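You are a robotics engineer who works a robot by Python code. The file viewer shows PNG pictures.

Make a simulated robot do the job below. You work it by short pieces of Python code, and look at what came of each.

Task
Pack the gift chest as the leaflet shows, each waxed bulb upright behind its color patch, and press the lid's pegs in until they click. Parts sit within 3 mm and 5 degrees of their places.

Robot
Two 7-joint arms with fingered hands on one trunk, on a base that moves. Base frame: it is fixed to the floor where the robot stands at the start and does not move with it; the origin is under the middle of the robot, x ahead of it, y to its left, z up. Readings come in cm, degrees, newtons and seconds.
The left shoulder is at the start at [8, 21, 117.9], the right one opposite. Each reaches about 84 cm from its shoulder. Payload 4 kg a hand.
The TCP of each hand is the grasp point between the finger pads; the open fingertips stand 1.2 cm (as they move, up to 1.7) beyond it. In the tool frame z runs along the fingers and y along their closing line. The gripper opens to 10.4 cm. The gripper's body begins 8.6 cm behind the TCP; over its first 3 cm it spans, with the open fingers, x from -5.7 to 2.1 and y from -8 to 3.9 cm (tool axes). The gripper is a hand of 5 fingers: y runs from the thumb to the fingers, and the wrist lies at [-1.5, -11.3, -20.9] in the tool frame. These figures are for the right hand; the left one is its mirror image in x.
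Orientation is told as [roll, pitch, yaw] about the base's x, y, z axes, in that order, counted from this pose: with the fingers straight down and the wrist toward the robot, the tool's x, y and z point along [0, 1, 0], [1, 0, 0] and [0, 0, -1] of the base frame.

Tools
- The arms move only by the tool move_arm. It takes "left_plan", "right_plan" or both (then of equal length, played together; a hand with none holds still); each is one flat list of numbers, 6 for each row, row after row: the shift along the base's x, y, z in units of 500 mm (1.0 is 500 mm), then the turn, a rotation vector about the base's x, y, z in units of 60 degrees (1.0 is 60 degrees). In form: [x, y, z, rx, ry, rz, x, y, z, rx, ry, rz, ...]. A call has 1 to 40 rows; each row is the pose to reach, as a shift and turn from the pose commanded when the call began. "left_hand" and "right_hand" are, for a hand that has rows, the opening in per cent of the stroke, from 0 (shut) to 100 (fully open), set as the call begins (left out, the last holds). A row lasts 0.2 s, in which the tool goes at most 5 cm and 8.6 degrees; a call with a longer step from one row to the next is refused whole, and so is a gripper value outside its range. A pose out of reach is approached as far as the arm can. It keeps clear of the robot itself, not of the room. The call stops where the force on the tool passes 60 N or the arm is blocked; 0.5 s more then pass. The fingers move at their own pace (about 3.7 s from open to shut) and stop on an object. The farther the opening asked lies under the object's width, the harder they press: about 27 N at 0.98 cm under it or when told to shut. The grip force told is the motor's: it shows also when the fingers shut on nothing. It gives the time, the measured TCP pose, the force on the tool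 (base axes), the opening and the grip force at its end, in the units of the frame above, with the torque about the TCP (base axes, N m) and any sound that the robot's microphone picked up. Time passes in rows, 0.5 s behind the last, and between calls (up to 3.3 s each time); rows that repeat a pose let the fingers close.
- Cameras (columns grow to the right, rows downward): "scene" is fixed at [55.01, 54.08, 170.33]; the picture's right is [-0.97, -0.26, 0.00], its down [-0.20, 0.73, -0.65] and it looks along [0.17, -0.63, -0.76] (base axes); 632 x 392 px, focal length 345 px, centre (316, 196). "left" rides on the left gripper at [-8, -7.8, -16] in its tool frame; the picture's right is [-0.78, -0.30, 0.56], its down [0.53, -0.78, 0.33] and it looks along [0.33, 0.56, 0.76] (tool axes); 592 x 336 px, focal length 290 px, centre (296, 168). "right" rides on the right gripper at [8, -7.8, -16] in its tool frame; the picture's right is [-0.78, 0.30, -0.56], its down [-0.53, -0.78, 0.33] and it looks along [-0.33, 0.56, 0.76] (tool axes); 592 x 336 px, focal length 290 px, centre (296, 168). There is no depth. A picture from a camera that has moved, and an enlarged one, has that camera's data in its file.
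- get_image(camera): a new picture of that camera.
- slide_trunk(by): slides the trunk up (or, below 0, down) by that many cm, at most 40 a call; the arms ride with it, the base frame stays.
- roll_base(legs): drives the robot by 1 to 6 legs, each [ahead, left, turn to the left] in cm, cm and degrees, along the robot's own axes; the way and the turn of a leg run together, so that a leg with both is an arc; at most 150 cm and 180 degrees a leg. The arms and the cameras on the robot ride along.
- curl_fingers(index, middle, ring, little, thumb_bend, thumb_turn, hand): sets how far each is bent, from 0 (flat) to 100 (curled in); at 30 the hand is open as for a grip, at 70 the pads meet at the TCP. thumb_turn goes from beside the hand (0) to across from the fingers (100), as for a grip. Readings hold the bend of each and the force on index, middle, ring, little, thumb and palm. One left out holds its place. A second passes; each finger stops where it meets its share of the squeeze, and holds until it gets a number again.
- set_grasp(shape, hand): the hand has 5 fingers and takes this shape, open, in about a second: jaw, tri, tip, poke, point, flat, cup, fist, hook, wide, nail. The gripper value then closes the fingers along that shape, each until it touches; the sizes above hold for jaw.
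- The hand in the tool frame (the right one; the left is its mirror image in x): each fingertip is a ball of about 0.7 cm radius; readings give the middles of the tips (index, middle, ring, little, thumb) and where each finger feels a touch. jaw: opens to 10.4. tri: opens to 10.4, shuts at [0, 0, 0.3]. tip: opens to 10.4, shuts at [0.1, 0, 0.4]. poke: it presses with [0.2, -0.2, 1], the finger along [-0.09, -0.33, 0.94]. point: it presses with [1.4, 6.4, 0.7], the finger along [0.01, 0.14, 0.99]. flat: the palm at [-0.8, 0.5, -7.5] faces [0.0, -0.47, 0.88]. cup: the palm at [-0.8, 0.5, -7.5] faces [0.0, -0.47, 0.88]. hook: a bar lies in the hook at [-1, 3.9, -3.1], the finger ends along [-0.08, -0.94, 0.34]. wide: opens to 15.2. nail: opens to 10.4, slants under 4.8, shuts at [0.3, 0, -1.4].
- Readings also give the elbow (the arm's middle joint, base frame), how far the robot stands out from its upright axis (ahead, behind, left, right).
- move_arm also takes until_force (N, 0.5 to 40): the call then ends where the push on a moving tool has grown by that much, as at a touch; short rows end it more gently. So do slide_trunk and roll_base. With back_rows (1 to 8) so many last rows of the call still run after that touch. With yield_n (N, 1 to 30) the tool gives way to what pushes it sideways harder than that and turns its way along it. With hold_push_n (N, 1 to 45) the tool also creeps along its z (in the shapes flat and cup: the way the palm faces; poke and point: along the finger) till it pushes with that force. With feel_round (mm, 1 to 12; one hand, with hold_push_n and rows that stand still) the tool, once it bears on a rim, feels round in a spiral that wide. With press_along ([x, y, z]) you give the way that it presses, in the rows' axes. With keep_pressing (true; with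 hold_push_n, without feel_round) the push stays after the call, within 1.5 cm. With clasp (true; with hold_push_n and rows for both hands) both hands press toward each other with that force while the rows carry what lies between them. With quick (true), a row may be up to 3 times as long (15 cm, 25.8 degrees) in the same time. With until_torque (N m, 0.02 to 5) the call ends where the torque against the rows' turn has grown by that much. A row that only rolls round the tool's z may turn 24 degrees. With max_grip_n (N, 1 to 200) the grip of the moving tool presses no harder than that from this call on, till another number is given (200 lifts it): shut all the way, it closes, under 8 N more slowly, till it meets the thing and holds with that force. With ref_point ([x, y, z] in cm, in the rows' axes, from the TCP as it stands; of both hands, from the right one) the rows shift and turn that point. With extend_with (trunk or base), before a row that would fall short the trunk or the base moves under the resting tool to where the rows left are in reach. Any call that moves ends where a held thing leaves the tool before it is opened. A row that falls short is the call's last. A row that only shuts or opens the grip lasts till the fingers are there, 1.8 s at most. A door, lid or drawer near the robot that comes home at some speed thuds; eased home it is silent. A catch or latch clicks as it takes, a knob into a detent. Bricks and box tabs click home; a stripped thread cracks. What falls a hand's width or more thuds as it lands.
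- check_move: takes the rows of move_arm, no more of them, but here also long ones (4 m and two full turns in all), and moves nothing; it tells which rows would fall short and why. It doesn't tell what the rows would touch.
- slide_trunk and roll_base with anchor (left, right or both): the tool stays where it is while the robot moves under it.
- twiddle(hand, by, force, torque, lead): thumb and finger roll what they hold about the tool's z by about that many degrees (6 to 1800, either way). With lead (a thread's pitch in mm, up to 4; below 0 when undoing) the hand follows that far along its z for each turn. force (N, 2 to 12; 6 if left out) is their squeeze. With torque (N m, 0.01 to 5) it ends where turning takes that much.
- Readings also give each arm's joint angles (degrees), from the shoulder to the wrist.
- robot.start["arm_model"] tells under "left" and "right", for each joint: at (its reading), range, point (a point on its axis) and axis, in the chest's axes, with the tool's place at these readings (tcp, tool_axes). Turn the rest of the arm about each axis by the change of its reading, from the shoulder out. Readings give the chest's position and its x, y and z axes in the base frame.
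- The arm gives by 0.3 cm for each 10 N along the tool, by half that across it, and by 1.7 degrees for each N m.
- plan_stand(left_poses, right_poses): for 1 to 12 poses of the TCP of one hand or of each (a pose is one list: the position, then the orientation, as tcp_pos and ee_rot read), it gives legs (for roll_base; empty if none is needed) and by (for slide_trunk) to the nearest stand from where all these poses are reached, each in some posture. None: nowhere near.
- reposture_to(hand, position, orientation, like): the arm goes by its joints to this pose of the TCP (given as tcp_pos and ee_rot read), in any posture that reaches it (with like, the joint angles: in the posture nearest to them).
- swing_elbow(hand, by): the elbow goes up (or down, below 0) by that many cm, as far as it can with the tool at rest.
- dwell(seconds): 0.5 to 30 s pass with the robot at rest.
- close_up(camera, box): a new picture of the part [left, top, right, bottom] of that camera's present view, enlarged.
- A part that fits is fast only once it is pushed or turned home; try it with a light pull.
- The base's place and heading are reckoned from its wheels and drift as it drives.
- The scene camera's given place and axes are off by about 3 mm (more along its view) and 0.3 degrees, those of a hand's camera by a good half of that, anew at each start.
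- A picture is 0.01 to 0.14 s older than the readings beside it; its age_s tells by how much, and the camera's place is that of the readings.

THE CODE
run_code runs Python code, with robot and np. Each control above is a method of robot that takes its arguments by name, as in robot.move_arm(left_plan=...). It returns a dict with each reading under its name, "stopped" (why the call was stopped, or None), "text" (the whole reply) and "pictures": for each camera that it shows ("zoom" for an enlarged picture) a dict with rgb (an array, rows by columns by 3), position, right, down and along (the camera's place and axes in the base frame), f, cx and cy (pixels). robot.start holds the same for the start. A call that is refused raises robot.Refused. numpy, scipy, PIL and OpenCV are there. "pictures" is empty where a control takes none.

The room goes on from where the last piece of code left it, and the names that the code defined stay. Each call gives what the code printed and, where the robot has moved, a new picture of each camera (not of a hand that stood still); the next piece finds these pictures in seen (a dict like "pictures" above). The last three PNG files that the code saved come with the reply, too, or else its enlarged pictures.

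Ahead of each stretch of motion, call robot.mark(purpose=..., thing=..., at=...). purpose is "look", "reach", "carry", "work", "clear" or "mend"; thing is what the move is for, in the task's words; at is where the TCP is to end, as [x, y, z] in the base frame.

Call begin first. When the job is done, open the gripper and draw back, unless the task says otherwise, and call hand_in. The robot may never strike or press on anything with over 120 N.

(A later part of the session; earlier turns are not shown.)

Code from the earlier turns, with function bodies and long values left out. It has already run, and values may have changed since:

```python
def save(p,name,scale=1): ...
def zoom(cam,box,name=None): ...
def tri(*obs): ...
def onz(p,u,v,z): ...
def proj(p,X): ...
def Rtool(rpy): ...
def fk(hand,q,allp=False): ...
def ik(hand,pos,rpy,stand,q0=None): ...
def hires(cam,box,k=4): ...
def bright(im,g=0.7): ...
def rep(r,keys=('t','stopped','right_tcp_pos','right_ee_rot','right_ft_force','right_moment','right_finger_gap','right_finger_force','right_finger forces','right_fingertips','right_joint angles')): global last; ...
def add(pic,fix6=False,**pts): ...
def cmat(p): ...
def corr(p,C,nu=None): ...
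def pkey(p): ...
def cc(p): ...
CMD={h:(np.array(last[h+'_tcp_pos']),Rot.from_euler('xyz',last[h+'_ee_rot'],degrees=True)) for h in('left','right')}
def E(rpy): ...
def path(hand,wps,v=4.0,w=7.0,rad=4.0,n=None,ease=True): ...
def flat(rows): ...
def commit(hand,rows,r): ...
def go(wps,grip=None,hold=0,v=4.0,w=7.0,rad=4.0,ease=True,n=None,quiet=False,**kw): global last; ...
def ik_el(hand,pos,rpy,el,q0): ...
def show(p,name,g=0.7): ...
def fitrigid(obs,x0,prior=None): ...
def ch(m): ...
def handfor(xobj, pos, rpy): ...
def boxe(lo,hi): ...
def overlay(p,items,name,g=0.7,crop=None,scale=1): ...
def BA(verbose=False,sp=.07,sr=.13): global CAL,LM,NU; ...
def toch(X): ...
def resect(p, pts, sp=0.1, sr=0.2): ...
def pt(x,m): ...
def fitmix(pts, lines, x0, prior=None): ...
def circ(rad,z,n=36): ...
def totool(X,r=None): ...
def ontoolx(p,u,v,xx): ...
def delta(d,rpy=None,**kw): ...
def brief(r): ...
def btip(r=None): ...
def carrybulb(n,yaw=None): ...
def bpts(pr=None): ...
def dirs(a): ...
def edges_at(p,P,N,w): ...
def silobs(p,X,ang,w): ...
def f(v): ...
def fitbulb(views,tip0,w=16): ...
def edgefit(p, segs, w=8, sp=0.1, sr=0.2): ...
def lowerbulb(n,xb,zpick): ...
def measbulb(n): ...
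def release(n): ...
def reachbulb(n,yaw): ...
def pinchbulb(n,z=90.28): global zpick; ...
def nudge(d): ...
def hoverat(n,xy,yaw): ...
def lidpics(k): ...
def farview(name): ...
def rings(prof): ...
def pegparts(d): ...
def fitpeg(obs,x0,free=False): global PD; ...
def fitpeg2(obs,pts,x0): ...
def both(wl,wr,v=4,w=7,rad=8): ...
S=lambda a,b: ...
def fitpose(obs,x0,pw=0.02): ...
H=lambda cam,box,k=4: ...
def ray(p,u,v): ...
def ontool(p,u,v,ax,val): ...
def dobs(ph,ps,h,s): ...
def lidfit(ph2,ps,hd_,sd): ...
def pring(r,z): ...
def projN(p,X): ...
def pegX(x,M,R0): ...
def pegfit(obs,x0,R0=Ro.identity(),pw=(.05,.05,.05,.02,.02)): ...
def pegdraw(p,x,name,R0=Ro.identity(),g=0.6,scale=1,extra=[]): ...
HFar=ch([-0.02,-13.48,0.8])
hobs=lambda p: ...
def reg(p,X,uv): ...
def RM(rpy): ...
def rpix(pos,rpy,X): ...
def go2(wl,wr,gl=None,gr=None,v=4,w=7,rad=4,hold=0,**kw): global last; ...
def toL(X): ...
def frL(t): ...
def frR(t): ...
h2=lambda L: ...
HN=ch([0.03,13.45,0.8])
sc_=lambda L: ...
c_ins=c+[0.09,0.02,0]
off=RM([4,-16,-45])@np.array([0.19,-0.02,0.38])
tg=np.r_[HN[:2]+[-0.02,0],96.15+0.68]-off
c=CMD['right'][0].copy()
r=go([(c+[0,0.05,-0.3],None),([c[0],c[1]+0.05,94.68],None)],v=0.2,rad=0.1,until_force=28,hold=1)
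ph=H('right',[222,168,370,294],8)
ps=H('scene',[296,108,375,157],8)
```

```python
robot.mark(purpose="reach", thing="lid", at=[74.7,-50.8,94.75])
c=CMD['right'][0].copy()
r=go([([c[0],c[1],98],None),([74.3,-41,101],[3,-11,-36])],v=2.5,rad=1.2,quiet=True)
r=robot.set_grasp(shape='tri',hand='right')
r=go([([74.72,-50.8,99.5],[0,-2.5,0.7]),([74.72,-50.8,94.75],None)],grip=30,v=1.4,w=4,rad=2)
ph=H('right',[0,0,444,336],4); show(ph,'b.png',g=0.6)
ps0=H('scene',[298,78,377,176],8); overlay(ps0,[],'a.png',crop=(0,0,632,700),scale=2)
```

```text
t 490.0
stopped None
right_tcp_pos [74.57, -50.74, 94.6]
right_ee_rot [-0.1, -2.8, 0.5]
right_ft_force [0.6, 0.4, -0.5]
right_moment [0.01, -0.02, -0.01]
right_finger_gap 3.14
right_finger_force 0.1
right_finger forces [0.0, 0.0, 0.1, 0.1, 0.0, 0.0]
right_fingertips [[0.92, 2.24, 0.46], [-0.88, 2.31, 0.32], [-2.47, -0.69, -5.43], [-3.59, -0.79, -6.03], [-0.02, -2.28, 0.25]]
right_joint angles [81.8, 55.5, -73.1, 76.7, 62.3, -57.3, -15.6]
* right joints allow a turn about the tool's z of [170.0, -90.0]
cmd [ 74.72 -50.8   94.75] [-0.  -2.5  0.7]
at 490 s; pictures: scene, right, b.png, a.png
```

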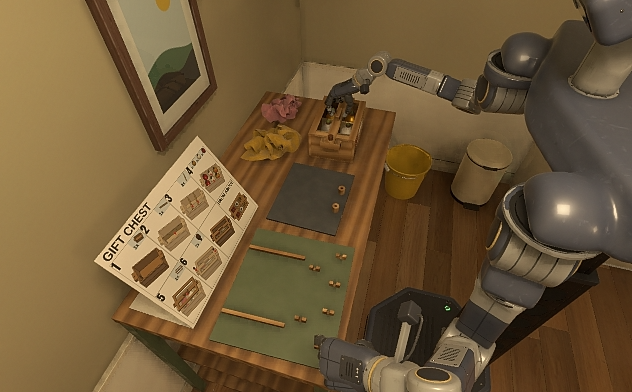

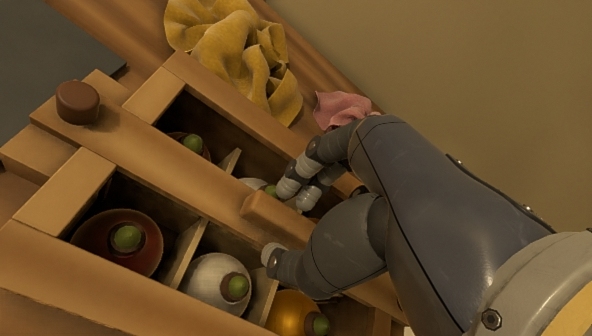

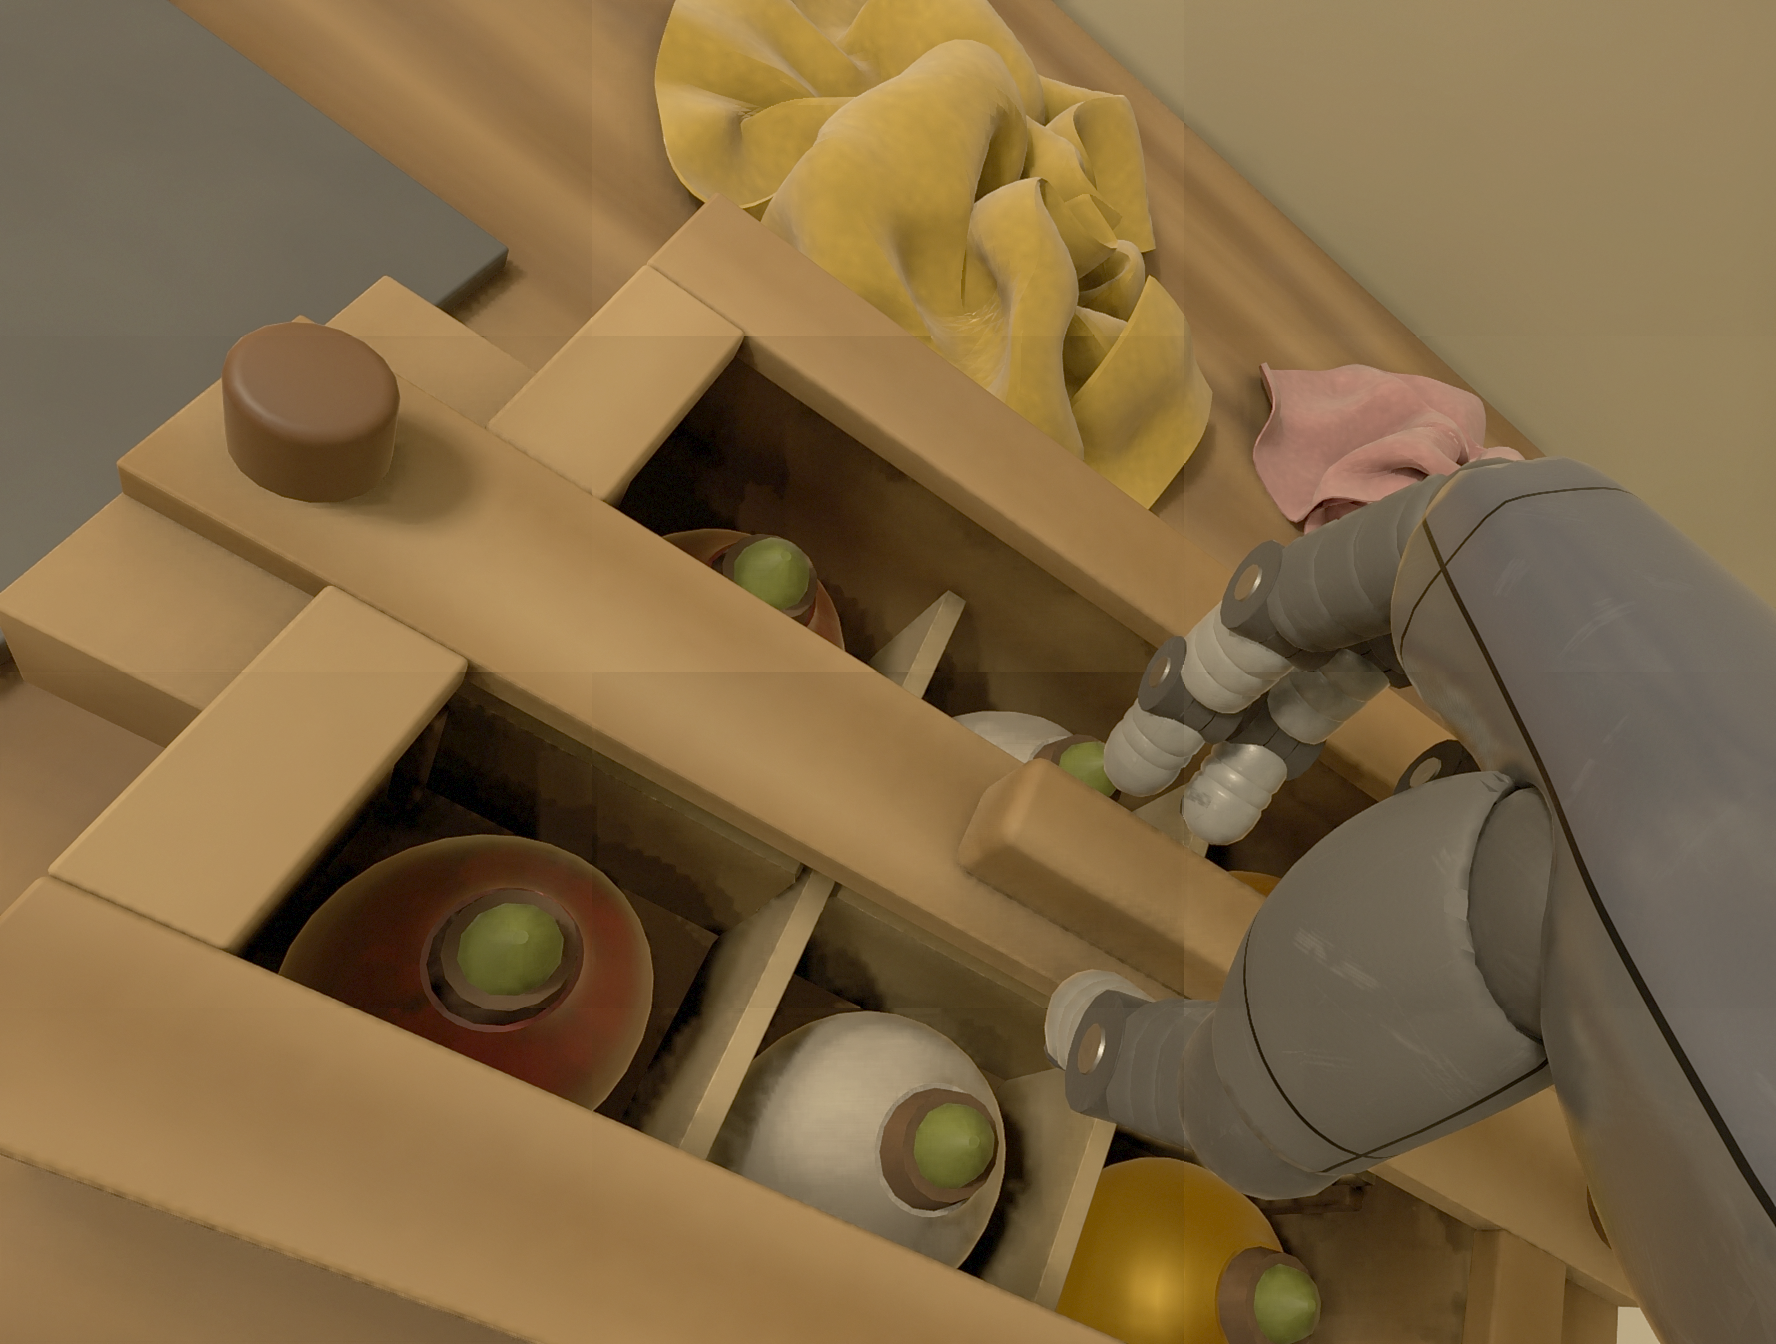

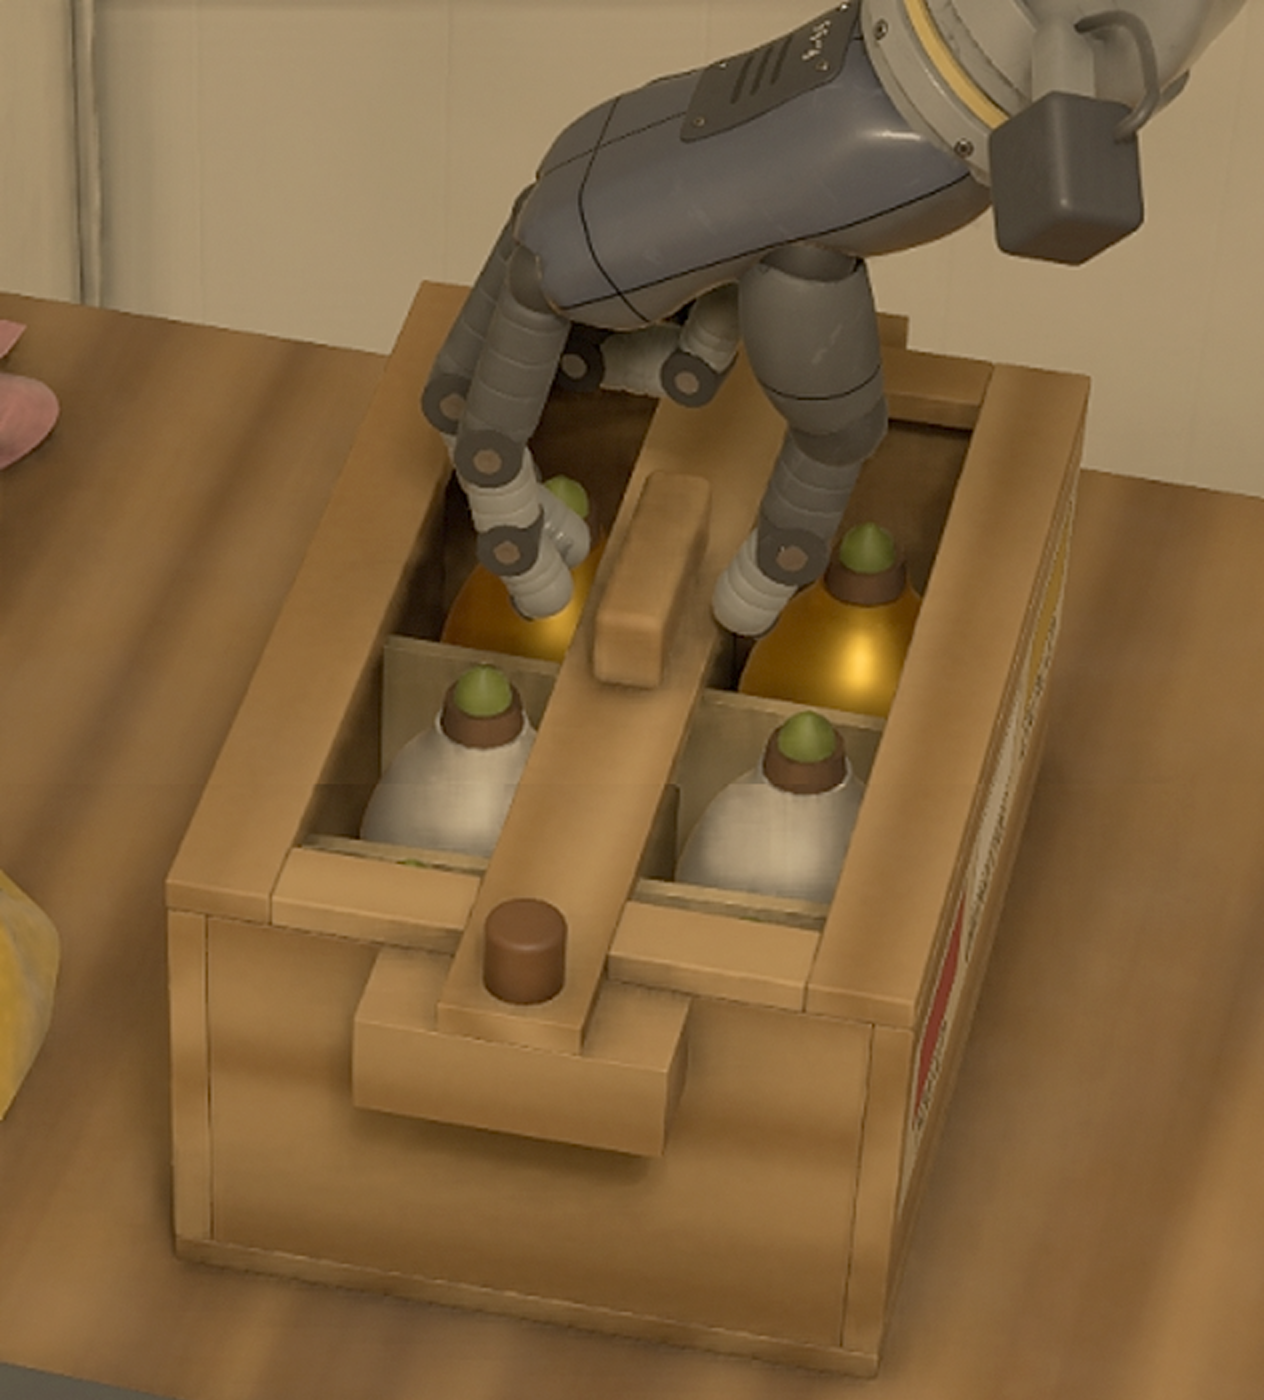

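```python
robot.mark(purpose="work", thing="lid", at=[74.7,-50.8,95.1])
r=go([],grip=0,max_grip_n=7,quiet=True); print(r['right_finger forces'],r['right_ft_force'],r['right_tcp_pos'])
c=CMD['right'][0].copy()
r=go([(c+[0,0,0.7],None)],v=0.1,until_force=4,hold=2,ease=False)
if r['stopped']: CMD['right']=(np.r_[c[:2],r['right_tcp_pos'][2]],CMD['right'][1])
ps=H('scene',[298,78,377,176],8); overlay(ps,[],'a.png',crop=(0,0,632,700),scale=2)
```

```text
[4.7, 2.8, 0.0, 0.0, 6.3, 0.0] [0.5, -0.2, 0.6] [74.59, -50.74, 94.65]
t 493.5
stopped stopped in row 5 (right hand): the force on the tool changed by as much as was asked; the commanded pose now lies on the row's line, as far along as the tool got
right_tcp_pos [74.8, -50.84, 94.63]
right_ee_rot [-0.1, -2.8, 0.5]
right_ft_force [0.8, 0.0, -1.4]
right_moment [0.01, -0.01, -0.04]
right_finger_gap 1.07
right_finger_force 6.8
right_finger forces [4.2, 2.4, 0.1, 0.0, 6.3, 0.1]
right_fingertips [[0.88, 1.09, 0.55], [-0.75, 1.2, 0.35], [-2.55, -0.53, -6.49], [-3.71, -0.59, -6.96], [0.11, -1.62, 0.3]]
right_joint angles [81.8, 55.6, -72.9, 76.8, 62.3, -57.6, -15.5]
* right_touch [[0.92, 0.65, 0.44], [-0.77, 0.59, 0.44], None, None, [0.1, -0.97, 0.33]]
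* right joints allow a turn about the tool's z of [170.0, -80.0]
* stopped in row 5 (right hand) the force on the tool changed by as much as was asked; the commanded pose now lies on the row's line, as far along as the tool got
cmd [ 74.8  -50.84  94.63] [-0.  -2.5  0.7]
at 493 s; pictures: scene, right, a.png
```

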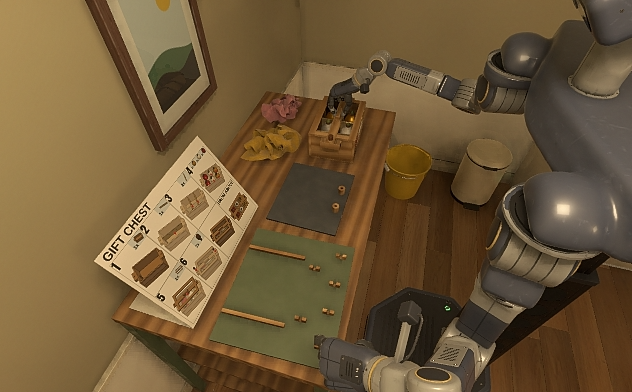

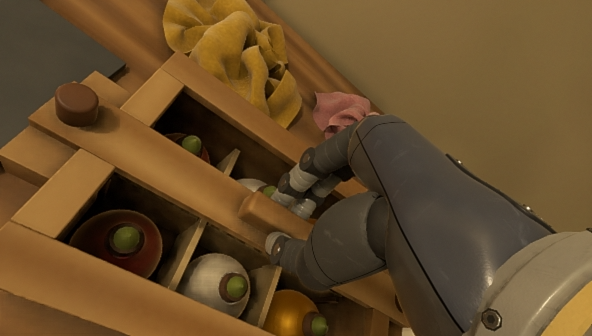

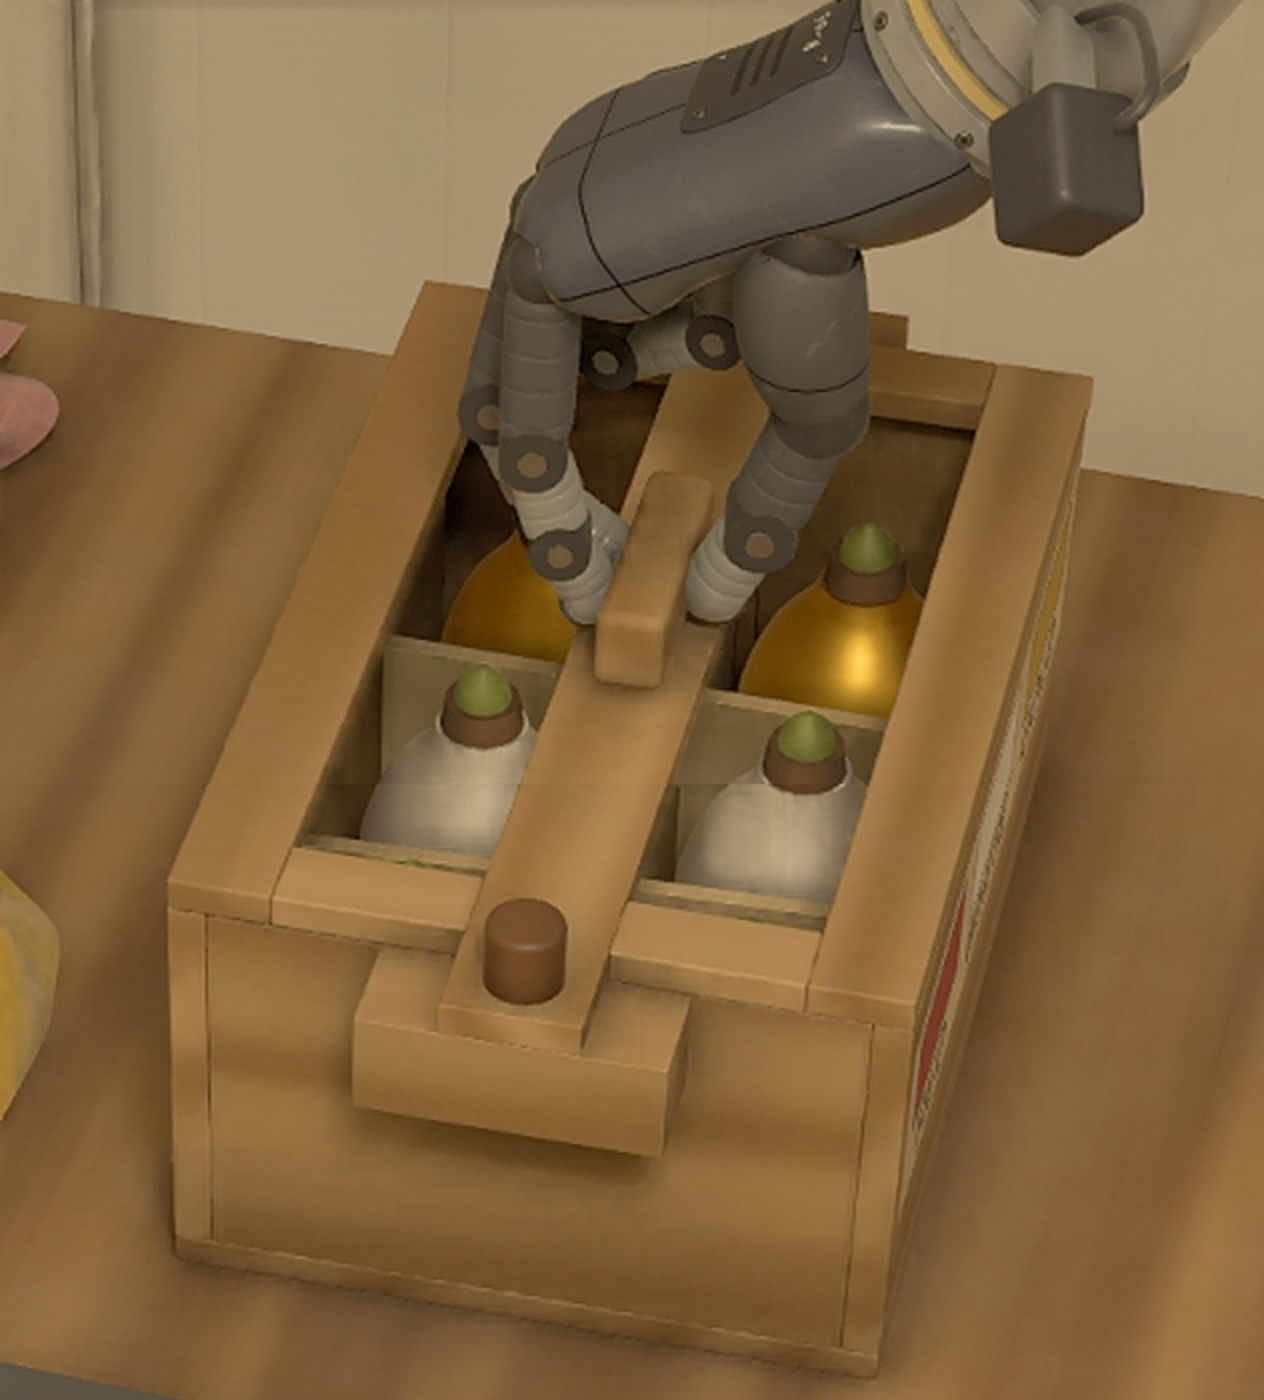

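```python
fin=np.array([63,-60,107.]); frp=[0,0,-35]
for X in (HN,HFar,ch([-8.35,12,-9]),ch([-8.35,-12,-9]),ch([8.35,-12,0])): print(rpix(fin,frp,X))
robot.mark(purpose="clear", thing="lid", at=[float(v) for v in fin])
r=go([],grip=32,quiet=True)
c=CMD['right'][0].copy()
wps=[(c+[0,0,5],None),(fin,frp)]
t=robot.check_move(right_plan=flat(path('right',wps,v=3,rad=2.5)))['text']; print(t); assert t.startswith('every')
r=go(wps,grip=80,v=3,rad=2.5,quiet=True); print(r['stopped'],r['right_tcp_pos'],r['right_finger_gap'])
ph=H('right',[0,84,296,336],4); show(ph,'b.png',g=0.6)
ps=H('scene',[298,78,377,176],8); overlay(ps,[],'a.png',crop=(0,0,632,700),scale=2)
```

```text
[-137.  130.]
[238. 142.]
[-62. 266.]
[209. 226.]
[214.  84.]
every row is in reach
right fingertips at the last pose, as now bent (base frame): [[65.4, -60.8, 106.7], [64.4, -62.2, 106.7], [60.9, -61.7, 112.9], [60.2, -62.5, 113.3], [60.9, -58.6, 106.8]]
None [63.04, -60.11, 106.98] 8.31
at 497 s; pictures: scene, right, b.png, a.png
```

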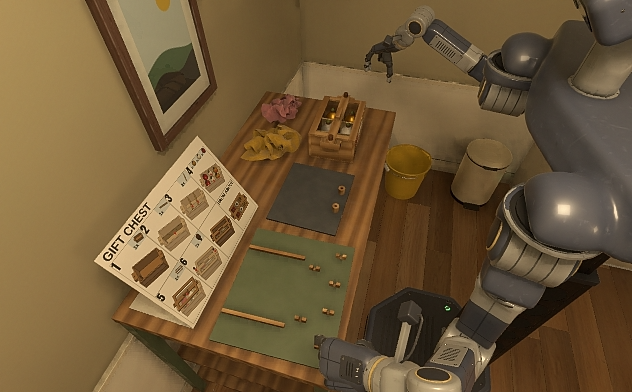

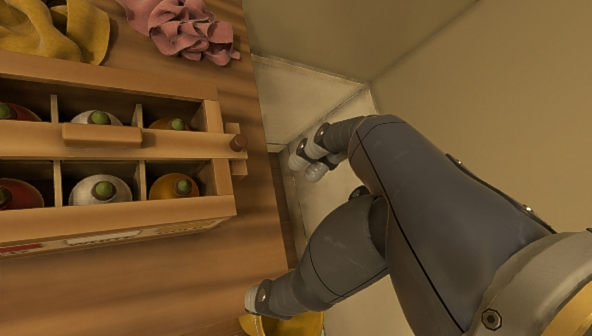

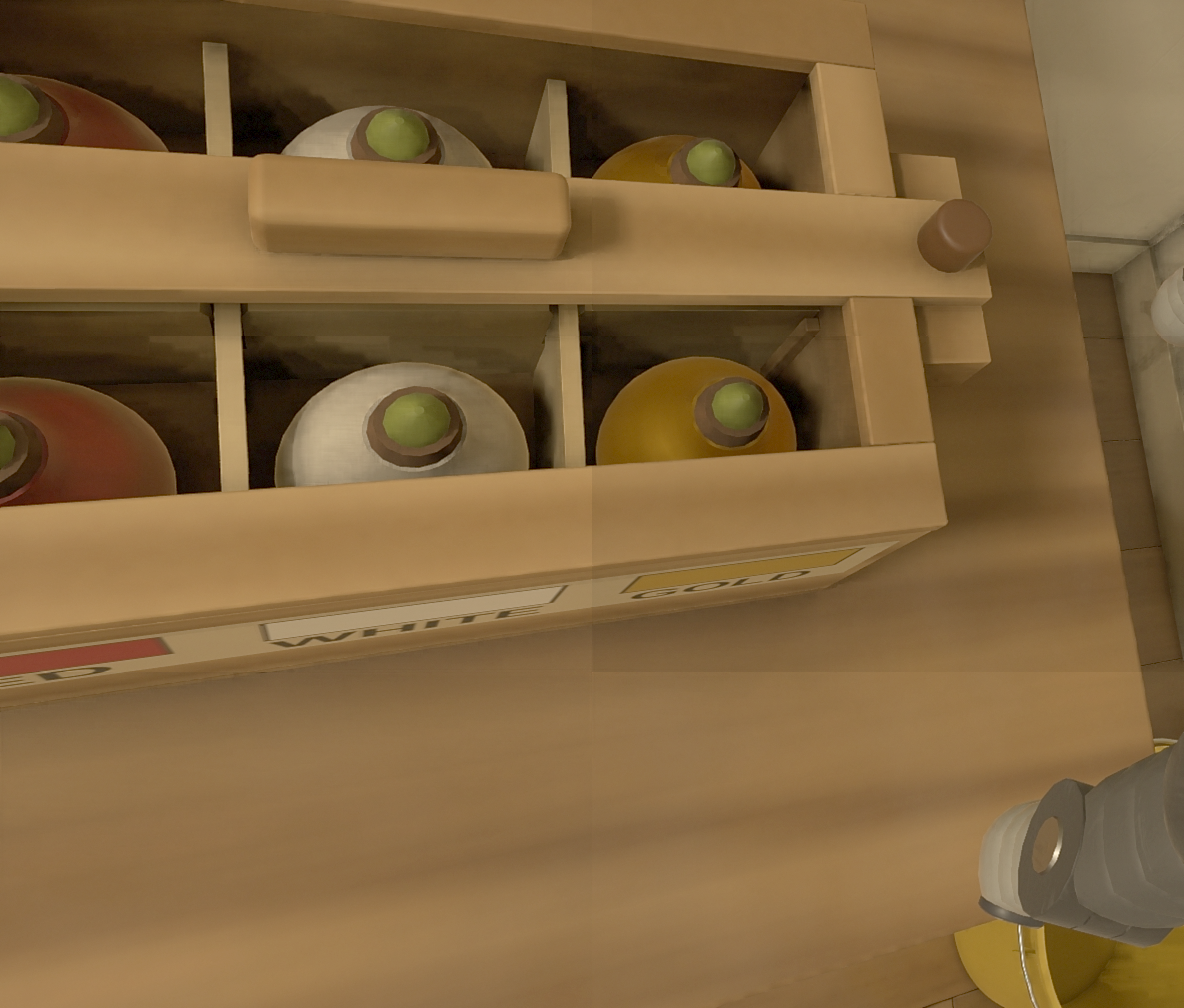

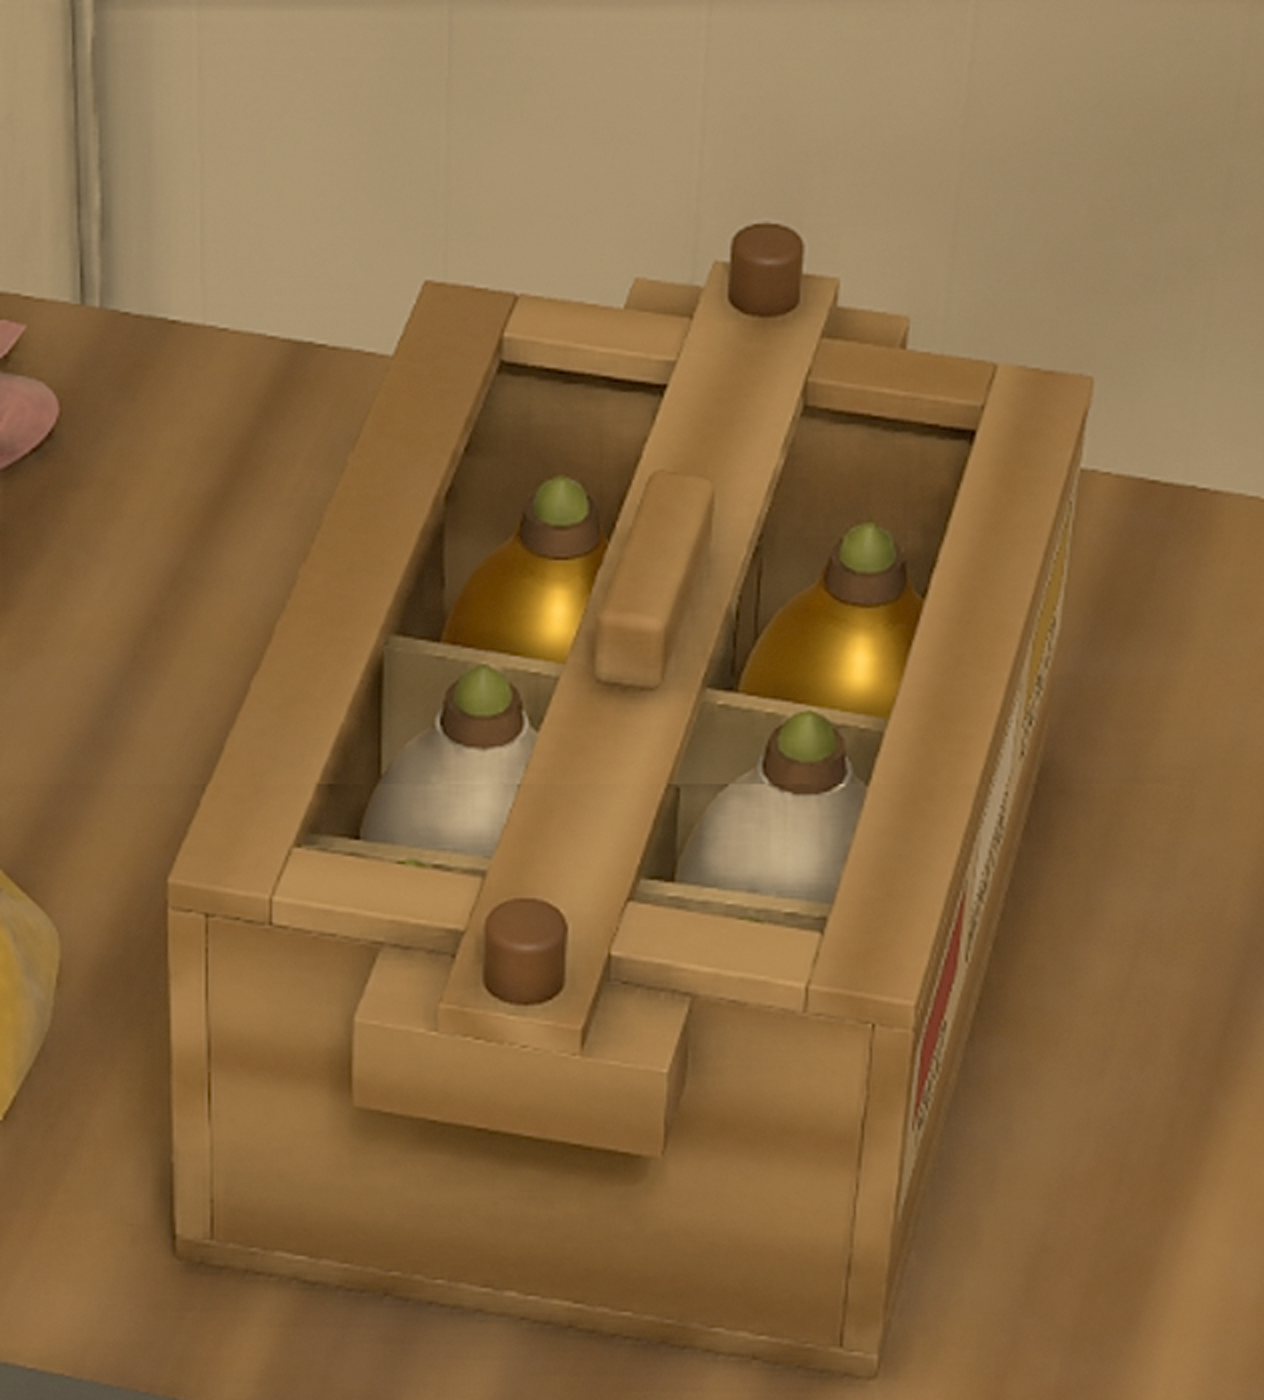

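```python
for n,uv in dict(gold2=(561,480),gold1=(869,526),white2=(483,668),white1=(809,715)).items(): print(n,toch(onz(ps,uv[0]/2,uv[1]/2,91.15)))
for n,uv in dict(far=(767,243),near=(526,923)).items(): print('peg top',n,toch(onz(ps,uv[0]/2,uv[1]/2,93.21+1.76)))
for n,uv in dict(lc1=(426,281),lc2=(1093,378),lc3=(915,1004),lc4=(168,882)).items(): print(n,toch(onz(ps,uv[0]/2,uv[1]/2,93.21)))
```

```text
gold2 [ 3.75 -7.69 -1.26]
gold1 [-3.9  -7.67 -1.26]
white2 [ 3.91  0.15 -1.26]
white1 [-3.88  0.03 -1.26]
peg top far [ -0.06 -13.16   2.56]
peg top near [-0.05 13.7   2.56]
lc1 [  8.25 -12.17   0.8 ]
lc2 [ -8.47 -12.07   0.8 ]
lc3 [-8.36 12.18  0.8 ]
lc4 [ 8.33 12.13  0.8 ]
at 497 s; pictures: none, as the robot has not moved
```

Request:
hand_in()

```text
Handed in.
```

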